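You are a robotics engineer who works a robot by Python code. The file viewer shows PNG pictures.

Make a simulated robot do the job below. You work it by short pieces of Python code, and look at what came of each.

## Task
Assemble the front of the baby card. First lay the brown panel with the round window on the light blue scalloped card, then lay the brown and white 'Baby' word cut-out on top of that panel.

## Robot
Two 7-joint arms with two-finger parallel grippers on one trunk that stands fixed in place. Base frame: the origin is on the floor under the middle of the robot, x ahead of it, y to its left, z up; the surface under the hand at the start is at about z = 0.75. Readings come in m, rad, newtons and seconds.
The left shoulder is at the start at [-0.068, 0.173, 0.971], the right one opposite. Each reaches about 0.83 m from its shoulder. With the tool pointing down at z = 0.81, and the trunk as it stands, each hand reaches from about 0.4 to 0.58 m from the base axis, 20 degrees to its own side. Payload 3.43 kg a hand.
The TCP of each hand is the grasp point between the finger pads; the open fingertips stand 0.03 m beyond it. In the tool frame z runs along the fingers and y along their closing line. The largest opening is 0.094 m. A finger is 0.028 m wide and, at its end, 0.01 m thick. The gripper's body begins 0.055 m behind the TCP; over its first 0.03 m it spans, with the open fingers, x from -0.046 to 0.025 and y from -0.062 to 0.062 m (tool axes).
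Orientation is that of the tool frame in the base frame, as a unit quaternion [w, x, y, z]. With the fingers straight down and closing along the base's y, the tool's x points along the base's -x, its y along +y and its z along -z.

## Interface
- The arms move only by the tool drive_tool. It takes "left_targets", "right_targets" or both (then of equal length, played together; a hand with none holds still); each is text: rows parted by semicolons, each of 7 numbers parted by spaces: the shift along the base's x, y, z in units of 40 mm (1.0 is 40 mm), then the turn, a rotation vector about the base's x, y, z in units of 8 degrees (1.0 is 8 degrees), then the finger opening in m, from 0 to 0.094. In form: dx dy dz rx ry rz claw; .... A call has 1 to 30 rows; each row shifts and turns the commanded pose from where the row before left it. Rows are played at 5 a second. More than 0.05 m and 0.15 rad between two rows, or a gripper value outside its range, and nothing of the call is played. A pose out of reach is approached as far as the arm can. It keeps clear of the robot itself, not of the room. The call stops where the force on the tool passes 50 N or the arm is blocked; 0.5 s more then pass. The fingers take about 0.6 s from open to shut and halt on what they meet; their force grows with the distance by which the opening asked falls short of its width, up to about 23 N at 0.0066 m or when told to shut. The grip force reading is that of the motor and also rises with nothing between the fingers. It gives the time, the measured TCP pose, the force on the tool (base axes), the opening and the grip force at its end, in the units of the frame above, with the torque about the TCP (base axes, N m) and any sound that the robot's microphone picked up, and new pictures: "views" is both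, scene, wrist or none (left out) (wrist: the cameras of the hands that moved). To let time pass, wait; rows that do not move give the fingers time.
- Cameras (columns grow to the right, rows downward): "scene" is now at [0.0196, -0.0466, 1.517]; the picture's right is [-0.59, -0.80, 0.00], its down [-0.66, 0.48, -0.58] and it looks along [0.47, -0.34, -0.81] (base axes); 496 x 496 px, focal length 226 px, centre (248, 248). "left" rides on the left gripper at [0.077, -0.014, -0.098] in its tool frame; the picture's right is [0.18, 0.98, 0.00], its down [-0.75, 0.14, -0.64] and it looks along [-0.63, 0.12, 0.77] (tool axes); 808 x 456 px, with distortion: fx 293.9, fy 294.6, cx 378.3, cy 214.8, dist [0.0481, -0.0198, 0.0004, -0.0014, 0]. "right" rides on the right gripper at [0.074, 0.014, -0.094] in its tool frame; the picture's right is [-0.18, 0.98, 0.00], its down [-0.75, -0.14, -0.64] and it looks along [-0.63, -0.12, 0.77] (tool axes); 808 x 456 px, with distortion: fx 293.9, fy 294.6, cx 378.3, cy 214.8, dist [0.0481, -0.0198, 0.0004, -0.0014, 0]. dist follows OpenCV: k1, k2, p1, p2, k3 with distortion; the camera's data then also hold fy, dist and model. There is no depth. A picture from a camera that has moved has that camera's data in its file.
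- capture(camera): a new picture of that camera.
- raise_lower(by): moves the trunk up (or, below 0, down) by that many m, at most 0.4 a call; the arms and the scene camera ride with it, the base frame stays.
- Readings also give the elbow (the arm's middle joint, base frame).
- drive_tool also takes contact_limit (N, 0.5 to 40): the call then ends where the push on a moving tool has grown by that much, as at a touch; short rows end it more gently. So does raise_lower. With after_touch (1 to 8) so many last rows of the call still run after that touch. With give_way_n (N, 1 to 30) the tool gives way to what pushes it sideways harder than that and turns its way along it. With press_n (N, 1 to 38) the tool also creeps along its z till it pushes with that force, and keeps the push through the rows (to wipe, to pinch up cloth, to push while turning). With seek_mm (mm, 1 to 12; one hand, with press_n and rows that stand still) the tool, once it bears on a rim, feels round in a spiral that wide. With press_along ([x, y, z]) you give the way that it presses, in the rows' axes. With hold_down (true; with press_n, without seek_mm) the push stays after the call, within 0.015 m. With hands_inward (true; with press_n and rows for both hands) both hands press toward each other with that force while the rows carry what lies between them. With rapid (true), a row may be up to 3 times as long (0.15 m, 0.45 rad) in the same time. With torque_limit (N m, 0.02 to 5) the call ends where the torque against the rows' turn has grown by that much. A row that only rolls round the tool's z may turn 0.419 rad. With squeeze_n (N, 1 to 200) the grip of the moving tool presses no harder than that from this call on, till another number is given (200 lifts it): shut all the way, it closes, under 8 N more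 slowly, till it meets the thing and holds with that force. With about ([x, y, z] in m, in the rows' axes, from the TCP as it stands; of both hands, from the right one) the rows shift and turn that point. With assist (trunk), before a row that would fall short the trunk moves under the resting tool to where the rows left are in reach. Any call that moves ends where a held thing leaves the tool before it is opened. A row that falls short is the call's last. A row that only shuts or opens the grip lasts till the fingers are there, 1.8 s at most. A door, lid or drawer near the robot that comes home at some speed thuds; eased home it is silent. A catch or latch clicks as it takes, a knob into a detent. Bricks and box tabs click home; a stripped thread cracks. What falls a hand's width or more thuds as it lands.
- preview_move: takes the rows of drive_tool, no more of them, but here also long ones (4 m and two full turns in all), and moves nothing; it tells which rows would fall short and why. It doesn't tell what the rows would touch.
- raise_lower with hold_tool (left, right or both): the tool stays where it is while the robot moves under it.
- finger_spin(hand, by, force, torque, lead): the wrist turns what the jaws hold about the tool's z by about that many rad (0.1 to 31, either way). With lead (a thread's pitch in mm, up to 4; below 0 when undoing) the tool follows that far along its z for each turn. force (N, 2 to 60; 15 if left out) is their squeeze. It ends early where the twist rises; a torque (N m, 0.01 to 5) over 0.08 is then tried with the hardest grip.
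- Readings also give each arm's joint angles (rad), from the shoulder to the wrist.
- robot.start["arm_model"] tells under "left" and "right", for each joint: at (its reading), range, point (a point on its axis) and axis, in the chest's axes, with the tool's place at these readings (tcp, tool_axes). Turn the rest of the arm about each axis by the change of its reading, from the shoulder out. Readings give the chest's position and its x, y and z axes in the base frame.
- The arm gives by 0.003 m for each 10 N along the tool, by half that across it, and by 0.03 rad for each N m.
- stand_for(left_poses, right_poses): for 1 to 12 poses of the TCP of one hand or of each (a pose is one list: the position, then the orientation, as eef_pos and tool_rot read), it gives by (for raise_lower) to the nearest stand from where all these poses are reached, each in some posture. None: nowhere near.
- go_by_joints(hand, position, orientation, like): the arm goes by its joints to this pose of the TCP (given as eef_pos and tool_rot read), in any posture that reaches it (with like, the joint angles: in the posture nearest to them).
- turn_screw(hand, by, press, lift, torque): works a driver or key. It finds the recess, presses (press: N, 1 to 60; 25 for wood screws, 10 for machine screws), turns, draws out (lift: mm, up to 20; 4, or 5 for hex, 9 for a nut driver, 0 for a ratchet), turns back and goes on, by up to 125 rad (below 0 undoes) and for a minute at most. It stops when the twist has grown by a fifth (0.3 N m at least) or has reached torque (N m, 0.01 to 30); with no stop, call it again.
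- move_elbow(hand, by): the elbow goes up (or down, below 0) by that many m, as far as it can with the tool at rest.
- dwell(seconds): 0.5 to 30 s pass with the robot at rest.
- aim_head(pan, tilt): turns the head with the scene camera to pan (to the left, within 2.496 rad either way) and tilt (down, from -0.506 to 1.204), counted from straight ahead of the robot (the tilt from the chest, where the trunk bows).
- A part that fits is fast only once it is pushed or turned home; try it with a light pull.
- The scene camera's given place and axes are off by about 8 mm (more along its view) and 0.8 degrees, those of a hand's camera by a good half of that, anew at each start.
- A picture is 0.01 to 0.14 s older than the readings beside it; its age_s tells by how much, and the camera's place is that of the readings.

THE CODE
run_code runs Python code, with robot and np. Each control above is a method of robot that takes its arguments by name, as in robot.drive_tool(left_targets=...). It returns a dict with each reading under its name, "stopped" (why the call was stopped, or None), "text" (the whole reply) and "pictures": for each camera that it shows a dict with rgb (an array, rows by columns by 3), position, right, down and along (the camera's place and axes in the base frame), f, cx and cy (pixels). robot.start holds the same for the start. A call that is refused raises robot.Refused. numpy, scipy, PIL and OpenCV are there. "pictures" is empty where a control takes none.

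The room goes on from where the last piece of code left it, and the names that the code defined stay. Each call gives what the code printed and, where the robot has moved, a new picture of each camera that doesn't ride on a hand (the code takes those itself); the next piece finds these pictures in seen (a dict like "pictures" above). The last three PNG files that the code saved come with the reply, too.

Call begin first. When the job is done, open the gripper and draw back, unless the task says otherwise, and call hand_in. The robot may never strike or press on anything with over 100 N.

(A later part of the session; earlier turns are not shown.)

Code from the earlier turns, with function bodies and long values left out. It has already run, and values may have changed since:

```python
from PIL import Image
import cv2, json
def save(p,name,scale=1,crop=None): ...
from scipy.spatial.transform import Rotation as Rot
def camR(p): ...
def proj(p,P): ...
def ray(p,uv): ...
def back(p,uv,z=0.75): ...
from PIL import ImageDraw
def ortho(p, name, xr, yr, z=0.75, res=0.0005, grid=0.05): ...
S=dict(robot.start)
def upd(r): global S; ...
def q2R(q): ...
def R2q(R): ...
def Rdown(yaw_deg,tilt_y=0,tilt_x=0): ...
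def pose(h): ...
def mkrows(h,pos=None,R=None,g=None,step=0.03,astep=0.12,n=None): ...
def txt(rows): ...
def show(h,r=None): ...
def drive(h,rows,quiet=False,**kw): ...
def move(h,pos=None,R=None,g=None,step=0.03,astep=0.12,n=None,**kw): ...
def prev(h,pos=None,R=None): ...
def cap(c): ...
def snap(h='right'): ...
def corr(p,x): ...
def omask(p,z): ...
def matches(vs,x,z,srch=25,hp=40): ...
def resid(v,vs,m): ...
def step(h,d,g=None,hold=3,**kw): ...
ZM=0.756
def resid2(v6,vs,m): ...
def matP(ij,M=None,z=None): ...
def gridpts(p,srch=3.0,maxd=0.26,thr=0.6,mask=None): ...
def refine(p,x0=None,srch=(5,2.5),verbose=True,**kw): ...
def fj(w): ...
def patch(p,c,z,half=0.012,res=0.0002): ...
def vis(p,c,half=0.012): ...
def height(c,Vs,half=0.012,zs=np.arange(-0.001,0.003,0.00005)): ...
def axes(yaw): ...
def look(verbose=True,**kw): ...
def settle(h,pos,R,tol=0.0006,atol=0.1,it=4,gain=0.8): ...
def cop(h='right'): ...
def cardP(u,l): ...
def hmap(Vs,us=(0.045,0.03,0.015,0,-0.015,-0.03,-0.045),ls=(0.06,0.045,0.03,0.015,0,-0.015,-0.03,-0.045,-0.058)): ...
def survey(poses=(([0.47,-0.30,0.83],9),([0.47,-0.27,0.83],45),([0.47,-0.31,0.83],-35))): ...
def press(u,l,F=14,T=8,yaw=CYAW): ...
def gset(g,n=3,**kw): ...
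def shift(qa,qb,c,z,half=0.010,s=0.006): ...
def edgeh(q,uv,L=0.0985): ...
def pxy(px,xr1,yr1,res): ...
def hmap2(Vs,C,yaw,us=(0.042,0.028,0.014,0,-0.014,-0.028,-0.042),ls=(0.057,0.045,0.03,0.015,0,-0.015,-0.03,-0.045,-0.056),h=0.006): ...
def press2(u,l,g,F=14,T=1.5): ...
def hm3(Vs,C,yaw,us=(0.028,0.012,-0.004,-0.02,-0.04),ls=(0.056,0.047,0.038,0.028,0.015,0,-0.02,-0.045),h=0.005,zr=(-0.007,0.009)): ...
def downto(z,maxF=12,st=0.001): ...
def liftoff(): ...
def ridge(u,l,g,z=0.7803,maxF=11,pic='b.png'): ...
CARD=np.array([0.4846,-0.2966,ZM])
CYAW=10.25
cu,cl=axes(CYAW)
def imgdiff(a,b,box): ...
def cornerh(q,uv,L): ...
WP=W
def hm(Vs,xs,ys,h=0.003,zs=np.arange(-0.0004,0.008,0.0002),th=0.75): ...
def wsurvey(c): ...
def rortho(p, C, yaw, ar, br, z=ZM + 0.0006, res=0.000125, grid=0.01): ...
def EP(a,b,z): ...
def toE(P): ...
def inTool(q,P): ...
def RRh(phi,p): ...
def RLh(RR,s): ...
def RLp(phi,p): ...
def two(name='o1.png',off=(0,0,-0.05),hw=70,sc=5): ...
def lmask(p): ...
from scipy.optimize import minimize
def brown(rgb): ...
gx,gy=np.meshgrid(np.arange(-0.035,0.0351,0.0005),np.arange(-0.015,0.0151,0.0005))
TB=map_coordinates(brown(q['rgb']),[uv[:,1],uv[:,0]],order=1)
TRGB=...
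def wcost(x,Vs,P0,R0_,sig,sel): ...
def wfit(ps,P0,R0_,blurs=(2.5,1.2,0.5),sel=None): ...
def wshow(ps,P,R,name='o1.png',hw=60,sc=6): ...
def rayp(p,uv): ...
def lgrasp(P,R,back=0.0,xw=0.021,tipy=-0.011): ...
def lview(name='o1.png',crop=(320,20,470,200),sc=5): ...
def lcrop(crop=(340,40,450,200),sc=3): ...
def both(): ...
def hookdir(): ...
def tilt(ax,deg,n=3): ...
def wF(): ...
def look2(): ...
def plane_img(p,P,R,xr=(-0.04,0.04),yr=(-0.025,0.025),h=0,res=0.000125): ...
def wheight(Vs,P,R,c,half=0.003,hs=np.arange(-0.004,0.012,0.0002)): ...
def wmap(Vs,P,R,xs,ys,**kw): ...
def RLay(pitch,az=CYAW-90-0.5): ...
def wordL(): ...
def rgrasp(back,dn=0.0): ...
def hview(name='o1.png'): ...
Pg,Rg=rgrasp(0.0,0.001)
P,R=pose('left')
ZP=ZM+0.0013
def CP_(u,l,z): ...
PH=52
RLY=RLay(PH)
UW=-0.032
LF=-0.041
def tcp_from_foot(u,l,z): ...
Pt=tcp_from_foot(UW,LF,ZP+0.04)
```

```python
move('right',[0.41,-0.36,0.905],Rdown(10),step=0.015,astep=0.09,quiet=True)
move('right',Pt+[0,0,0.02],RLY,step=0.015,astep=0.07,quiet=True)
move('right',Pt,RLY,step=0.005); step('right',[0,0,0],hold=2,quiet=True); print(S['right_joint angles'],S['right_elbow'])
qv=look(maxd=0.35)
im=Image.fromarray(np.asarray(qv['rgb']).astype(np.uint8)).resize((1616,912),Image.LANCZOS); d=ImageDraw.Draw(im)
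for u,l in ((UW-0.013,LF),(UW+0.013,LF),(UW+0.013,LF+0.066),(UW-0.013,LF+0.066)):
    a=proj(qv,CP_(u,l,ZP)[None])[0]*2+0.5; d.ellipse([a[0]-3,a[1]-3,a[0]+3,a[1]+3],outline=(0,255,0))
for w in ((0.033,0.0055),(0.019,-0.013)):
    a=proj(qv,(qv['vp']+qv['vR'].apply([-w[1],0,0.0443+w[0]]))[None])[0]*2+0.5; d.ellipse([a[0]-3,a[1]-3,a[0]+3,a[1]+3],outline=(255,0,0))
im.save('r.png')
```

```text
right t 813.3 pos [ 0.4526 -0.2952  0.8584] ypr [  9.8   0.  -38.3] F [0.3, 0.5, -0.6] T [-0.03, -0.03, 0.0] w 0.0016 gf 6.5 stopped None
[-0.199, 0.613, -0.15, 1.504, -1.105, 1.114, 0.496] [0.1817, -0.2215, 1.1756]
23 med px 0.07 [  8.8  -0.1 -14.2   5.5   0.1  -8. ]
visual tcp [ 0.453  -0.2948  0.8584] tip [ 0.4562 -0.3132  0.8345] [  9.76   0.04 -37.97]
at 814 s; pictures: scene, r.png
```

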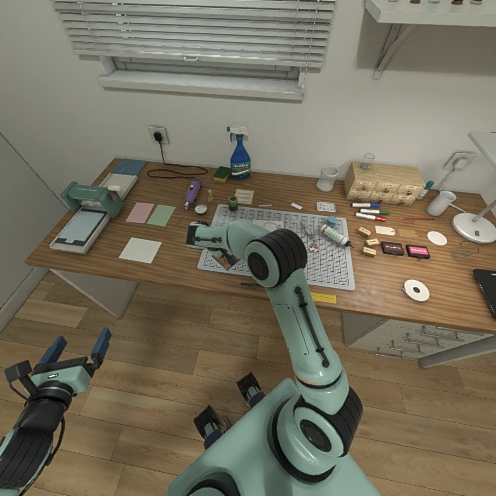

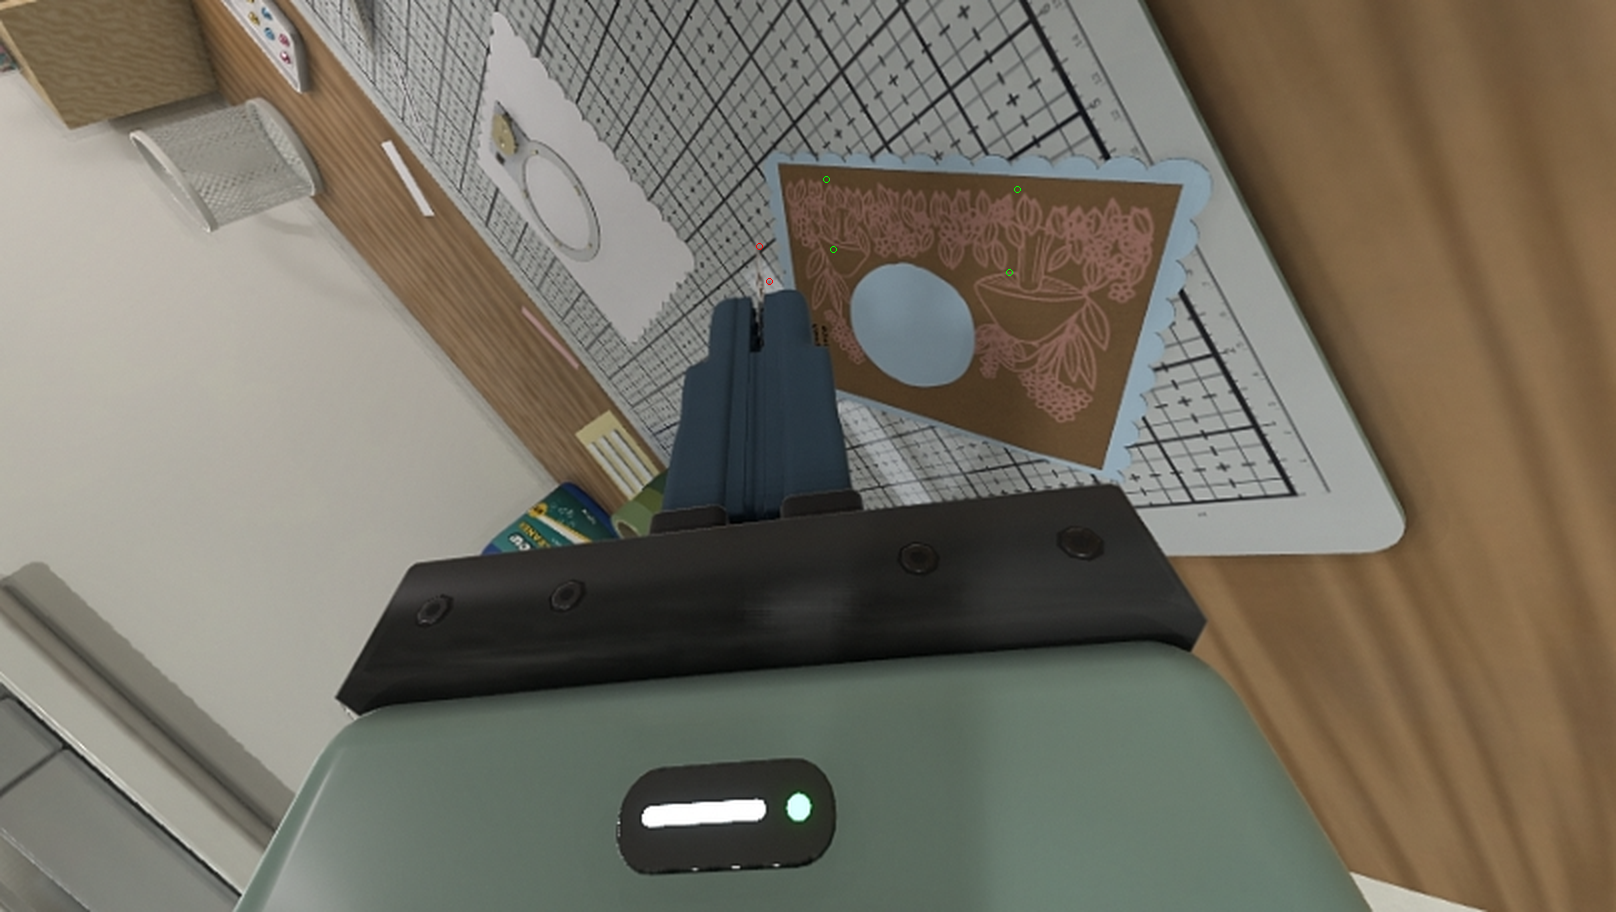

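```python
def rc(p=None,crop=(345,85,465,185),sc=4):
    if p is None: p=snap()
    im=Image.fromarray(np.asarray(p['rgb']).astype(np.uint8)).crop(crop); return np.clip(np.array(im.resize((im.width*sc,im.height*sc),Image.LANCZOS))*1.25,0,255).astype(np.uint8)
def cardc(P): 
    d=np.array(P)-CP_(0,0,ZP); return np.round([d@cu*1000,d@cl*1000,d[2]*1000],1)
def rep():
    qv=look(False,maxd=0.35); print('foot vis',cardc(qv['vp']+qv['vR'].apply([0,-0.0037,0.0773])),'fk',cardc(pose('right')[0]+pose('right')[1].apply([0,-0.0037,0.0773])),S['right_contact_force']); return qv
ims=[]
for zf in (0.012,0.004,0.0015):
    T=tcp_from_foot(UW,LF+0.003,ZP+zf-0.0023)
    move('right',T,RLY,step=0.003,quiet=True); settle('right',T,RLY,it=2); ims.append(rc(rep()))
Image.fromarray(np.hstack(ims)).save('o0.png')
```

```text
right t 818.1 pos [ 0.4529 -0.2917  0.8283] ypr [  9.8   0.2 -38.1] F [0.2, 0.0, -0.6] T [0.02, -0.01, 0.02] w 0.0016 gf 6.7 stopped None
foot vis [-30.4 -40.1  12.5] fk [-31.  -40.1  12.4] [0.2, 0.0, -0.6]
right t 820.5 pos [ 0.4516 -0.2927  0.8202] ypr [  9.8   0.1 -37.7] F [-0.3, -0.1, 0.3] T [-0.02, -0.01, 0.0] w 0.0016 gf 7.1 stopped None
foot vis [-32.3 -39.7   3.3] fk [-32.3 -40.5   4. ] [-0.3, -0.1, 0.3]
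right t 822.5 pos [ 0.4515 -0.2935  0.8146] ypr [  9.9  -0.2 -38.2] F [0.9, -0.3, 0.0] T [0.02, 0.01, -0.02] w 0.0016 gf 7.0 stopped None
foot vis [-32.  -41.   -1.1] fk [-32.1 -41.8  -1.2] [0.9, -0.3, 0.0]
at 823 s; pictures: scene, o0.png
```

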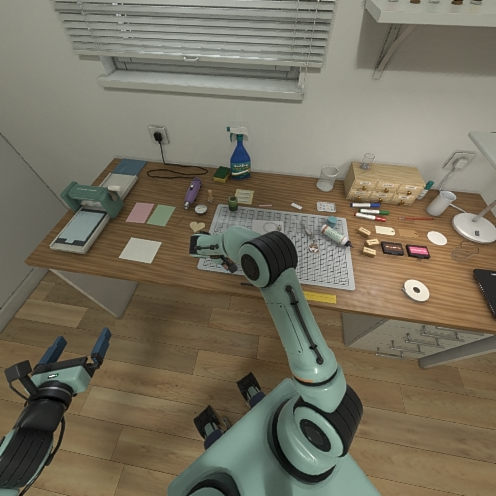

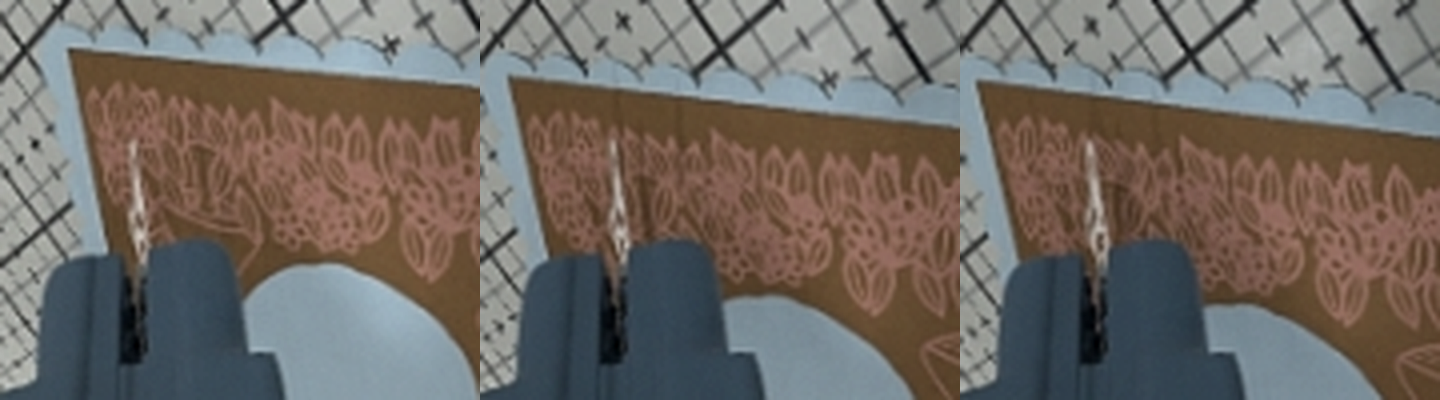

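```python
gset(0.005,2,squeeze_n=200,quiet=True)
drive('right',[[0]*6+[g] for g in (0.0085,0.012,0.016,0.016)])
def Eedge(qv=None):
    P,R=pose('right') if qv is None else (qv['vp'],qv['vR'])
    return cardc(P+R.apply([0,S['right_gripper_width']/2,0.0303]))
def tcp_from_E(l,z,w=0.016): return CP_(UW,l/1000,ZP+z/1000)-RLY.apply([0,w/2,0.0303])
ims=[]; qv=look(False,maxd=0.35); print(Eedge(qv),Eedge()); ims.append(rc(qv,(335,85,455,185)))
for l,z in ((6.5,22.5),(13.7,16)):
    move('right',tcp_from_E(l,z),RLY,step=0.002,quiet=True); step('right',[0,0,0],hold=1,quiet=True)
    qv=look(False,maxd=0.35); print(Eedge(qv),Eedge(),S['right_contact_force']); ims.append(rc(qv,(335,85,455,185)))
Image.fromarray(np.hstack(ims)).save('o0.png')
```

```text
right t 824.6 pos [ 0.4516 -0.2935  0.8148] ypr [  9.9   0.1 -38.4] F [-0.6, -0.7, -0.6] T [0.01, 0.01, 0.01] w 0.0155 gf 0.1 stopped None
[-31.9  -3.8  30.9] [-32.   -3.8  28.9]
[-32.7   7.9  24.7] [-33.    6.9  24.7] [-0.7, 0.0, 0.4]
[-31.6  12.9  15.9] [-32.2  12.1  16. ] [0.1, 0.1, 0.5]
at 829 s; pictures: scene, o0.png
```

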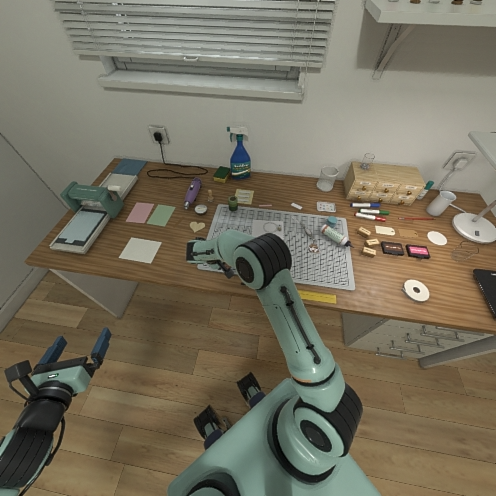

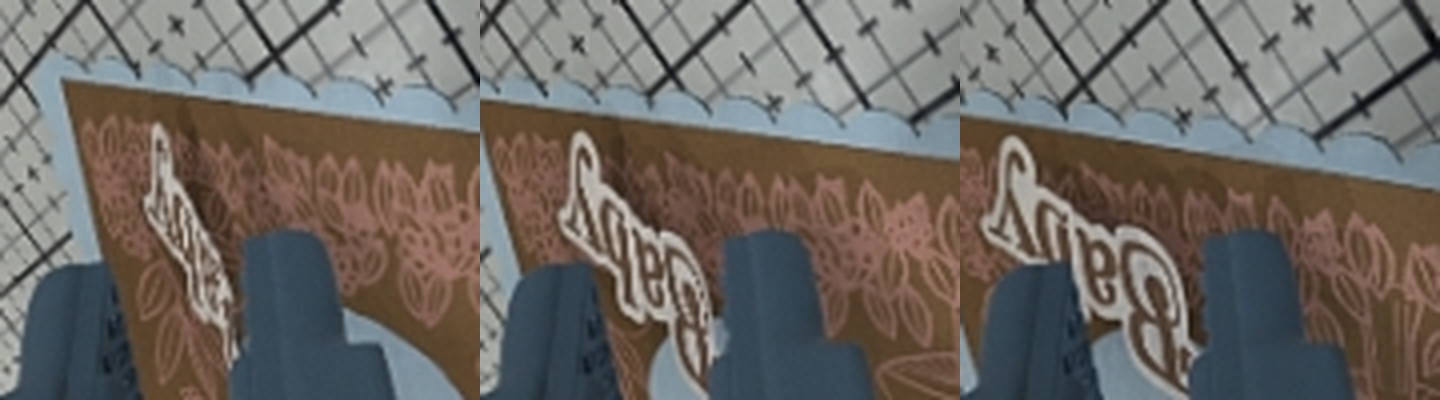

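```python
TG=cv2.cvtColor(TRGB.reshape(*gx.shape,3).astype(np.uint8),cv2.COLOR_RGB2GRAY).astype(np.float32)
WM2=cv2.dilate((TB.reshape(gx.shape)>0.075).astype(np.uint8),cv2.getStructuringElement(cv2.MORPH_ELLIPSE,(5,5))).ravel()>0
def gfit(ps,P0,R0_,f=None,n=6):
    for bl in (1.2,0.6):
        Vs=[]
        for p in ps:
            B=np.asarray(p['rgb'])[...,2].astype(np.float32); M=cv2.erode((brown(p['rgb'])>-0.06).astype(np.float32),np.ones((2,2)))
            Vs.append((p,cv2.GaussianBlur(B,(0,0),bl),cv2.GaussianBlur(M,(0,0),0.7)))
        sig=cv2.GaussianBlur(TRGB[:,2].reshape(gx.shape),(0,0),bl*1.0).ravel()
        s=minimize(wcost,np.zeros(6),args=(Vs,P0,R0_,sig,WM2),method='Powell',options=dict(xtol=0.02,ftol=1e-5,direc=np.eye(6)*0.4))
        P0=P0+s.x[:3]*0.001; R0_=Rot.from_rotvec(np.radians(s.x[3:]*2))*R0_
    return P0,R0_,-s.fun
def Rword(th,yaw=0): return Rot.from_euler('z',CYAW-90+yaw,degrees=True)*Rot.from_euler('y',th,degrees=True)
Rn=Rword(22); Pn=CP_(UW,-0.042,ZP+0.001)-Rn.apply([0.033,0,0])
wshow([qv],Pn,Rn,'o0.png',hw=70,sc=5)
res=[gfit([qv],Pn+cu*du+cl*dl,Rn) for du in(-0.002,0.002) for dl in (-0.003,0,0.003)]
Pf_,Rf_,sc=max(res,key=lambda t:t[2]); print(sc,cardc(Pf_),(Rword(0).inv()*Rf_).as_euler('ZYX',degrees=True).round(1),cardc(Pf_+Rf_.apply([0.033,0,0])),cardc(Pf_+Rf_.apply([-0.033,0,0])))
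wshow([qv],Pf_,Rf_,'o1.png',hw=70,sc=5)
```

```text
0.632694920436509 [-29.9 -19.3   5. ] [-6.6 16.8  1.6] [-33.5 -50.7  -4.6] [-26.3  12.1  14.5]
at 829 s; pictures: o0.png, o1.png
```

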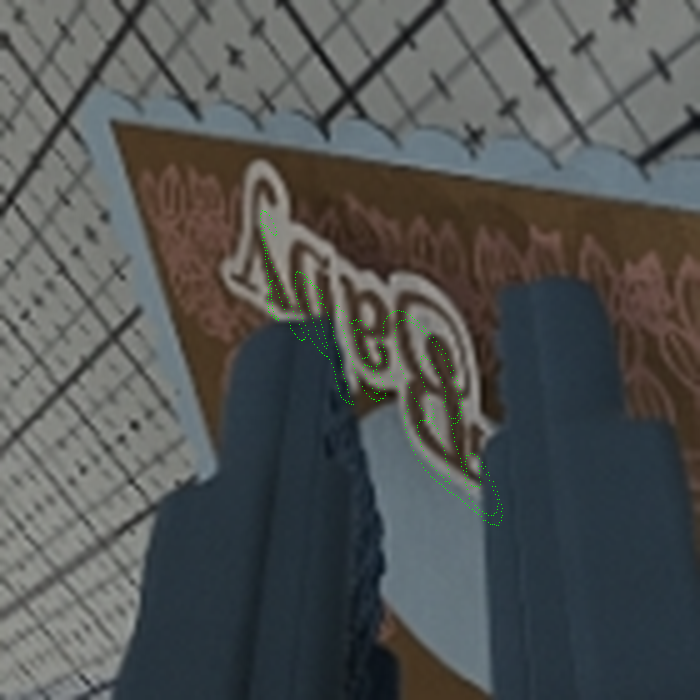

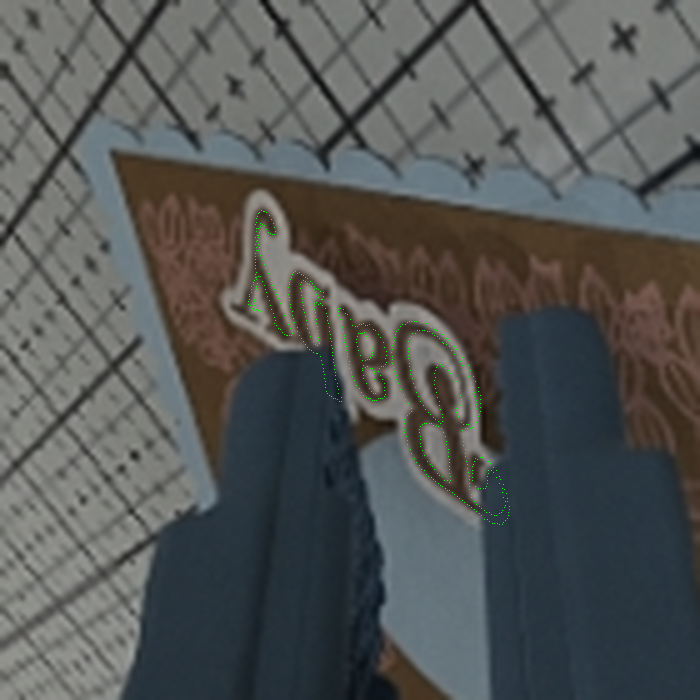

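```python
foot=Pf_+Rf_.apply([0.033,0,0]); c0=qv['position']; k=(ZP+0.0008-c0[2])/(foot[2]-c0[2])
Pk=c0+(Pf_-c0)*k; print(k,cardc(Pk))
for nm,w in dict(ytip=(0.033,0.0055),desc=(0.019,-0.0145),Bbot=(-0.02,-0.0135),Btop=(-0.018,0.0125),Bend=(-0.033,0.005),btop=(0.007,0.012)).items():
    print(nm,cardc(Pk+Rf_.apply([*w,0])))
Image.fromarray(rortho(qv,CARD,CYAW,(-0.06,0.0),(-0.07,0.04),z=ZP,res=0.0001)).save('o0.png')
```

```text
0.957334706304379 [-33.5 -14.   10. ]
ytip [-31.7 -46.1   0.5]
desc [-50.  -30.3   4.1]
Bbot [-44.7   6.6  15.4]
Btop [-19.2   1.6  15.5]
Bend [-25.   16.7  19.6]
btop [-22.4 -22.2   8.2]
at 829 s; pictures: o0.png
```

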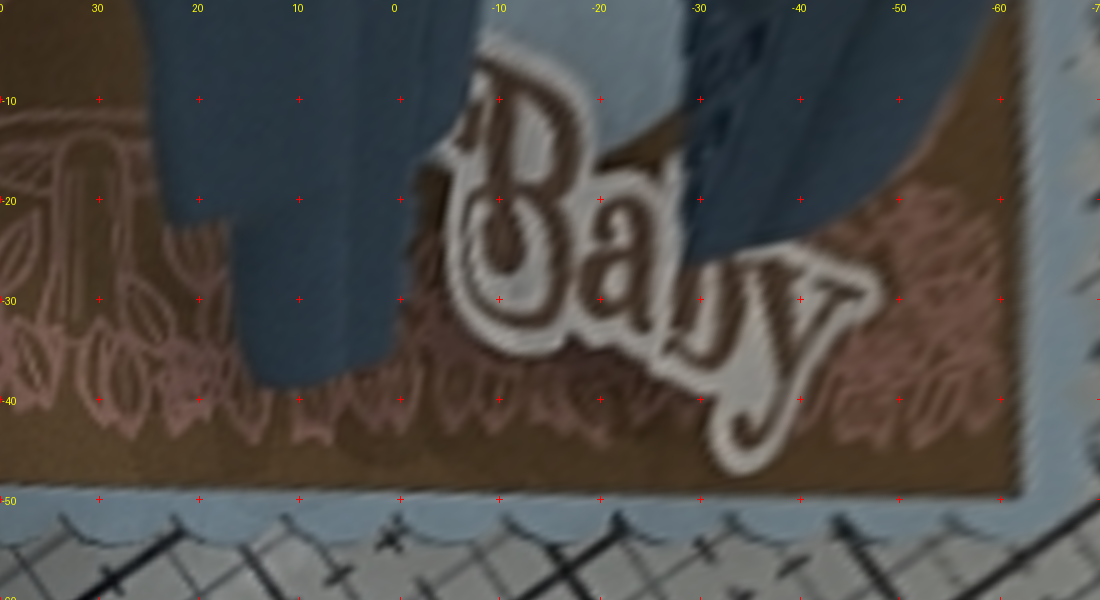

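```python
ims=[]
for l,z in ((17,12.5),(22,12),(32,14)):
    move('right',tcp_from_E(l,z),RLY,step=0.0015,quiet=True); step('right',[0,0,0],hold=1,quiet=True)
    qv=look(False,maxd=0.35); print(Eedge(qv),Eedge(),S['right_contact_force']); ims.append(rc(qv,(305,85,425,185)))
Image.fromarray(np.hstack(ims)).save('o0.png')
Image.fromarray(rortho(qv,CARD,CYAW,(-0.06,0.0),(-0.07,0.04),z=ZP+0.0006,res=0.0001)).save('o1.png')
```

```text
[-31.6  18.3  13.4] [-31.3  18.   13.5] [0.2, 0.1, -0.5]
[-31.2  23.6  10.9] [-32.   23.   10.6] [0.5, 0.8, 0.8]
[-30.6  30.5  15.7] [-30.9  30.2  15.4] [-0.1, 0.9, 0.2]
at 835 s; pictures: scene, o0.png, o1.png
```

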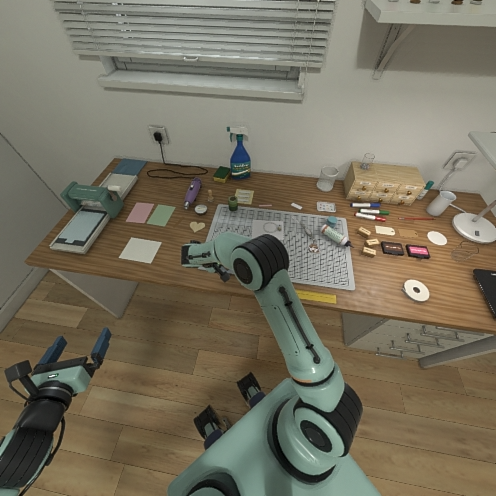

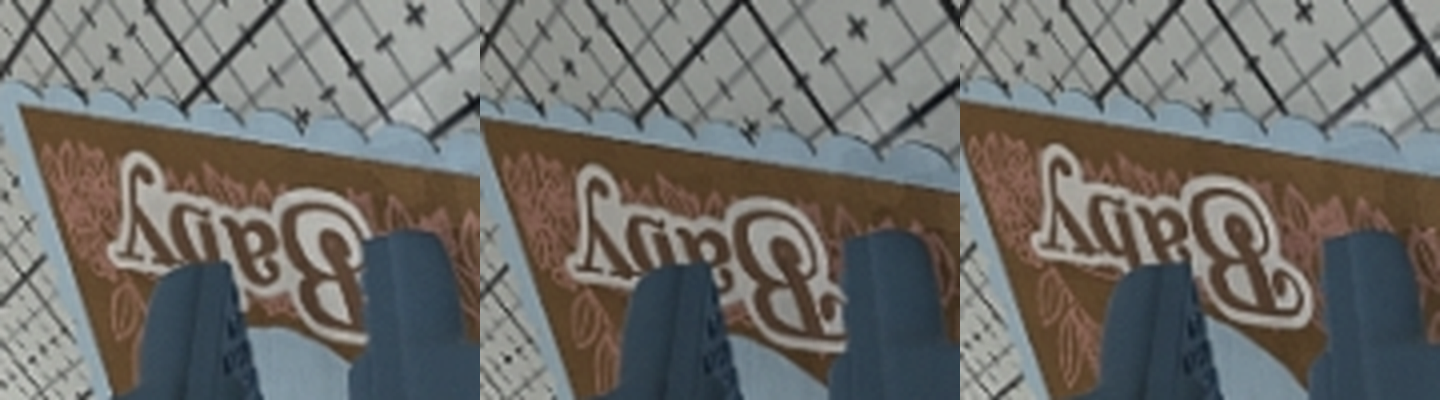

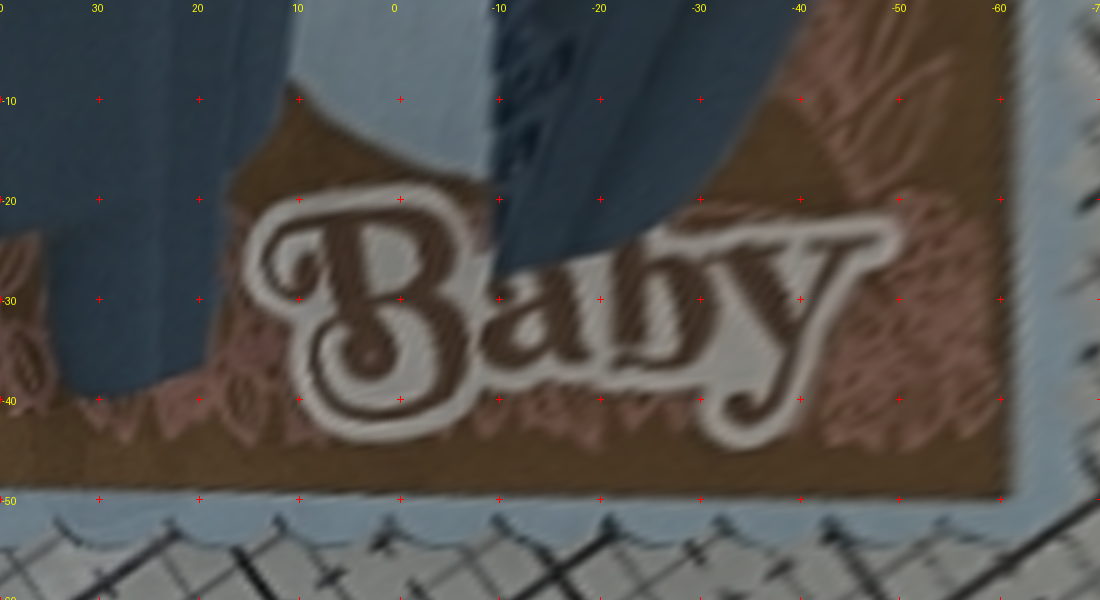

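```python
move('right',np.array(S['right_eef_pos'])+cl*0.005+[0,0,0.05],RLY,step=0.006,quiet=True)
move('right',[0.46,-0.30,0.845],Rdown(9),g=0.094,step=0.01,astep=0.08,quiet=True)
WF=survey((([0.46,-0.30,0.835],9),([0.46,-0.28,0.835],45),([0.46,-0.32,0.835],-35)))
Image.fromarray(rortho(WF[0],CARD,CYAW,(-0.07,0.07),(-0.085,0.085),z=ZP,res=0.00017,grid=0)).save('o0.png')
us=np.arange(-0.021,-0.044,-0.004); ls=np.arange(0.012,-0.05,-0.006)
print('     '+' '.join(f'{l*1000:5.0f}' for l in ls))
for u in us:
    row=[]
    for l in ls:
        n,hh,s=height(CP_(u,l,0)[:2],WF,0.003,np.arange(0,0.009,0.0002)); row.append(f'{hh:5.1f}' if s>0.75 else '    .')
    print(f'{u*1000:4.0f} '+' '.join(row))
hmap2(WF,CARD,CYAW)
```

```text
12     6     0    -6   -12   -18   -24   -30   -36   -42   -48
 -21   3.4   2.6   2.2   1.8   1.6   1.8   2.2   2.4   2.6   3.4   2.0
 -25   3.6   2.6   2.2   1.8   1.6   1.8   2.0   2.6   3.0   3.8   3.6
 -29   3.4   2.6   2.2   1.8   1.6   1.8   2.0   2.2   2.8   3.2   3.4
 -33   3.6   2.8   2.6   1.8   1.8   1.8   1.8   2.2   2.6   3.0   1.0
 -37   4.0   3.2   2.8   2.0   1.6   1.6   1.8   2.0   2.4   2.6   1.2
 -41   4.2   3.4   3.2   2.4   1.4   1.4   1.4   1.8   2.4   1.8   1.0
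             57        45        30        15         0       -15       -30       -45       -56
   42  0.6(1.0)  5.6(0.8)  6.6(1.0)  6.2(1.0)  6.0(1.0)      -     3.8(0.9)  3.8(0.9)  4.0(0.8)
   28  1.0(1.0)  1.8(0.9)  2.0(0.9)  1.6(1.0)  3.4(1.0)  3.6(1.0)  1.2(1.0)  1.0(0.9)  1.2(0.9)
   14  1.0(0.9)  2.0(0.9)  2.4(0.9)  1.8(1.0)      .         .     0.6(1.0)  1.2(0.9)  1.2(0.9)
    0  1.2(0.9)  2.0(0.9)  2.2(1.0)  1.4(1.0)      .         .     1.0(1.0)  1.0(0.9)  1.0(0.9)
  -14  2.0(0.9)  2.0(1.0)  1.8(1.0)  1.6(0.9)  2.0(1.0)  1.6(1.0)  1.4(1.0)  1.0(1.0)  1.2(0.9)
  -28  2.0(1.0)  2.0(0.9)  1.6(1.0)  3.6(1.0)  2.2(1.0)  1.8(1.0)  2.2(1.0)  3.2(1.0)  1.0(0.9)
  -42  1.6(1.0)  1.6(1.0)  1.4(1.0)  4.0(0.9)  3.0(1.0)  1.4(1.0)  2.2(1.0)  1.6(0.9)  1.0(1.0)
at 846 s; pictures: scene, o0.png
```

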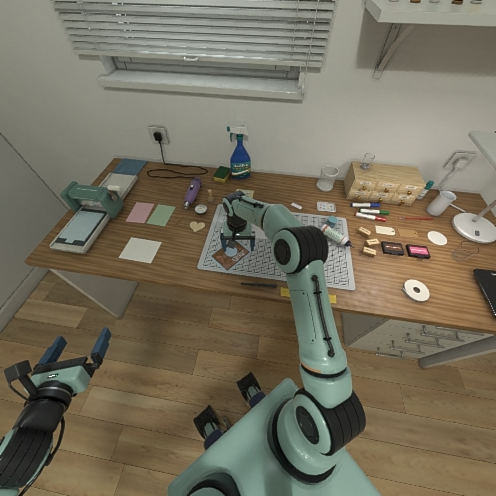

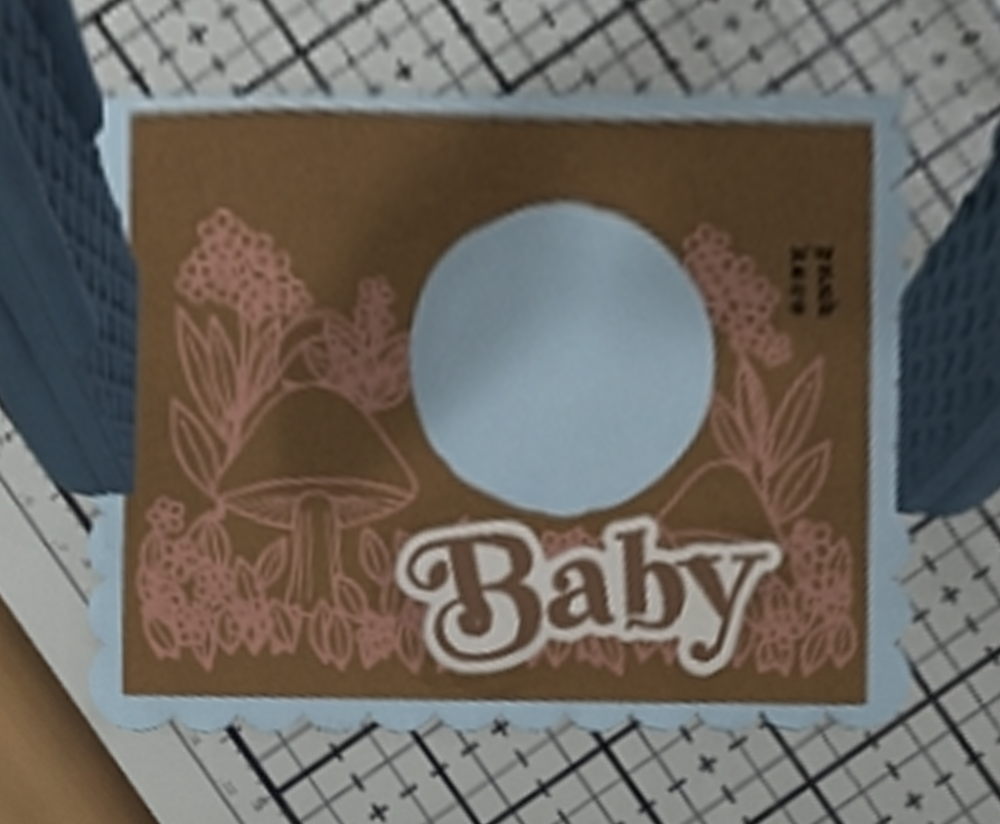

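```python
print('before'); hmap2(WP,CARD,CYAW,us=(0.042,0.050))
print('now'); hmap2(WF,CARD,CYAW,us=(0.050,-0.049))
A=[rortho(p,CARD,CYAW,(0.035,0.062),(-0.075,0.075),z=ZP,res=0.00012,grid=0.01) for p in WF]
Image.fromarray(np.vstack(A)).save('o0.png')
```

```text
before
             57        45        30        15         0       -15       -30       -45       -56
   42  0.8(1.0)  5.8(1.0)  7.4(0.9)  6.2(0.9)  7.0(0.9)  6.4(0.9)  5.0(1.0)  4.2(0.9)  4.0(0.8)
   50  0.6(1.0)  0.0(1.0)  0.8(1.0)  0.4(1.0)      -     0.4(1.0)  0.2(1.0)  0.0(1.0)  0.4(0.9)
now
             57        45        30        15         0       -15       -30       -45       -56
   50  0.6(1.0)  0.2(1.0)  0.0(0.9)  0.4(1.0)      -         -     1.0(1.0)  1.0(0.9)  1.0(0.9)
  -49  0.0(1.0)  0.0(1.0)  0.2(1.0)  0.2(1.0)  1.6(0.9)  0.2(1.0)  0.4(1.0)  0.4(1.0)  0.8(1.0)
at 846 s; pictures: o0.png
```

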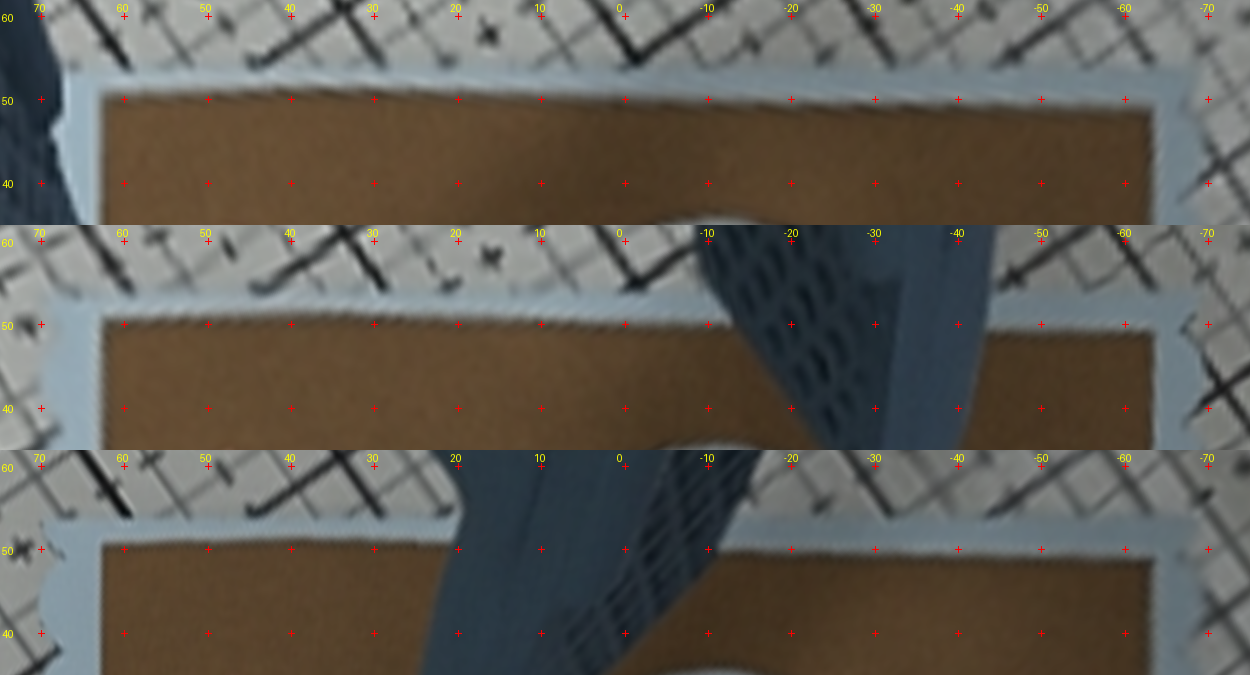

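```python
move('right',[0.46,-0.30,0.90],Rdown(9),g=0.094,step=0.02,quiet=True)
move('right',[0.31,-0.30,0.98],Rdown(9,20),g=0.094,step=0.025)
upd(robot.dwell(seconds=3))
pr=snap('right'); save(pr,'r.png',2)
ps_=cap('scene')
a=Image.fromarray(np.asarray(robot.start['pictures']['scene']['rgb']).astype(np.uint8)).crop((110,140,490,320)).resize((1330,630),Image.LANCZOS)
b=Image.fromarray(np.asarray(ps_['rgb']).astype(np.uint8)).crop((110,140,490,320)).resize((1330,630),Image.LANCZOS)
Image.fromarray(np.vstack([np.array(a),np.array(b)])).save('o0.png')
show('left'); show('right')
```

```text
right t 849.9 pos [ 0.3092 -0.3009  0.9805] ypr [ 8.8 20.1  0.3] F [-0.2, -0.7, 0.5] T [0.01, 0.02, 0.02] w 0.0939 gf 0.1 stopped None
left t 852.9 pos [0.3598 0.1992 0.9513] ypr [155.2  65.4   0.3] F [0.0, 0.1, 0.3] T [0.02, 0.0, 0.01] w 0.0936 gf 0.0 stopped None
right t 852.9 pos [ 0.3092 -0.3008  0.9806] ypr [ 8.8 20.2  0.3] F [0.1, -0.1, -0.3] T [-0.01, -0.03, 0.01] w 0.0939 gf 0.0 stopped None
at 853 s; pictures: scene, r.png, o0.png
```

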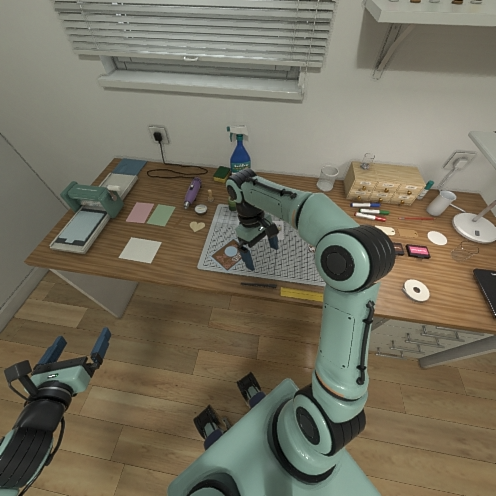

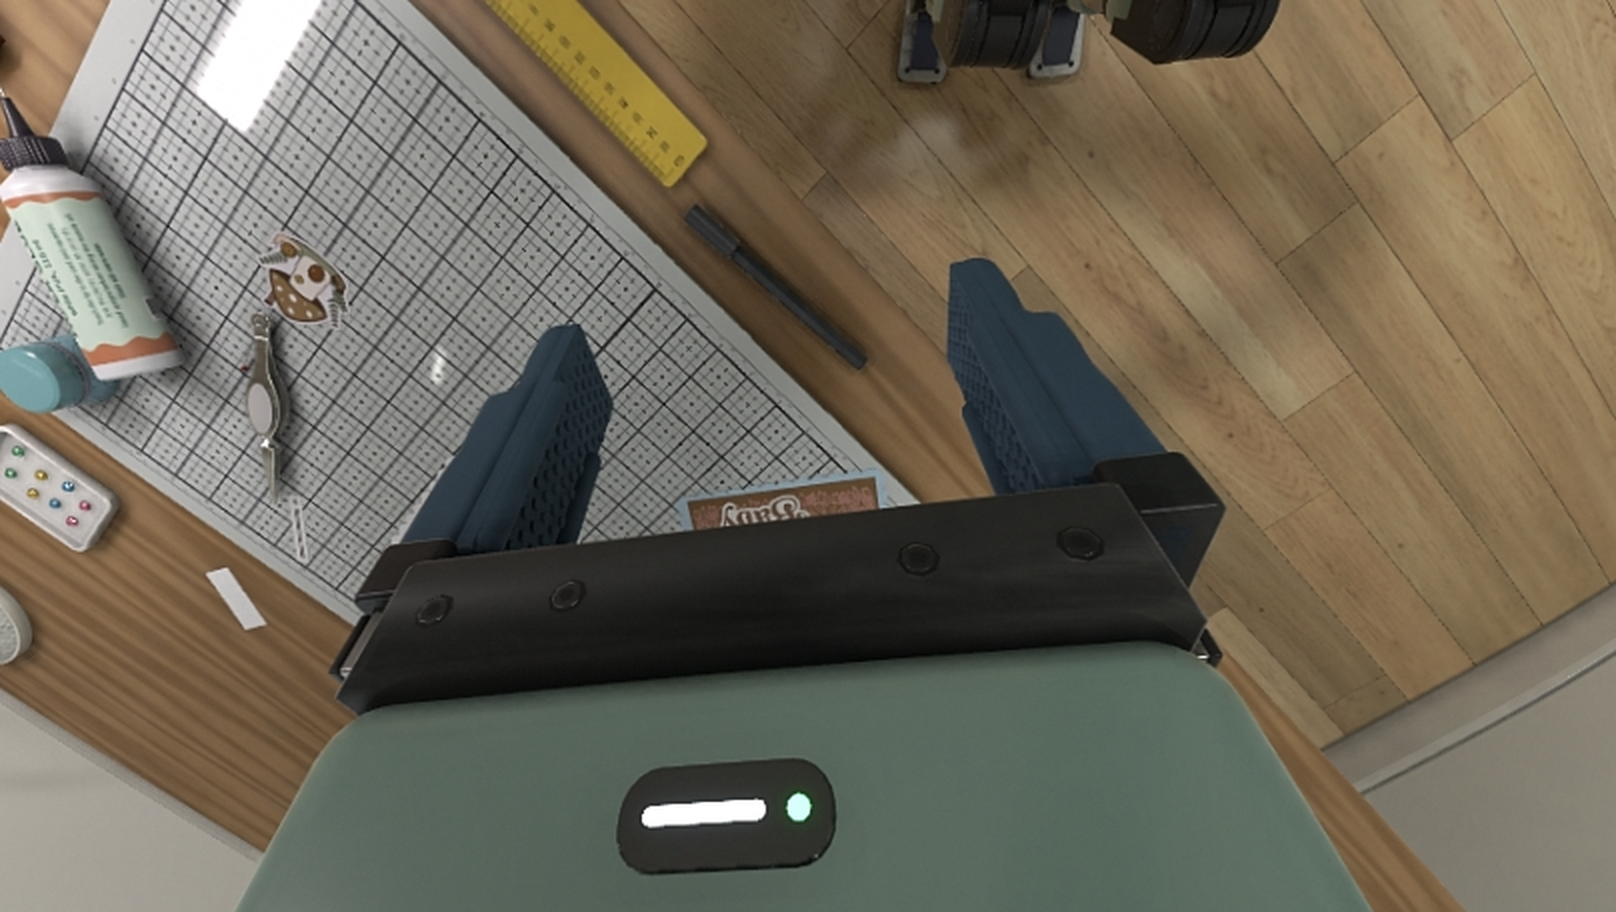

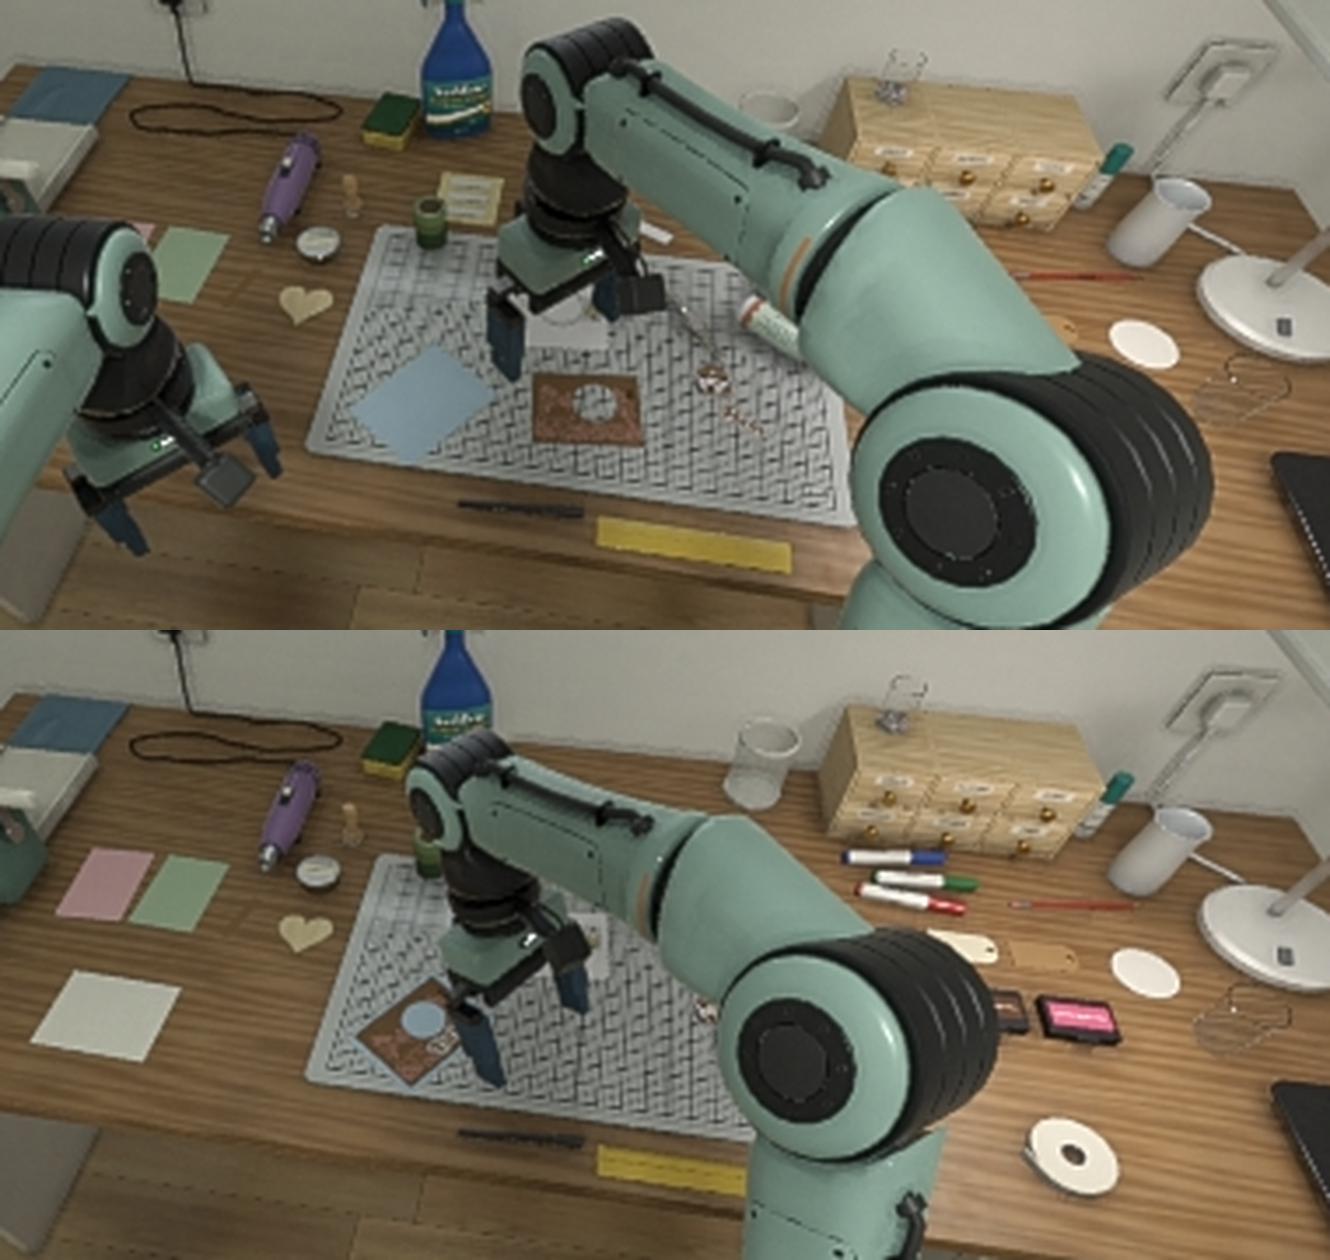

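Request:
hand_in()

```text
Handed in.
```

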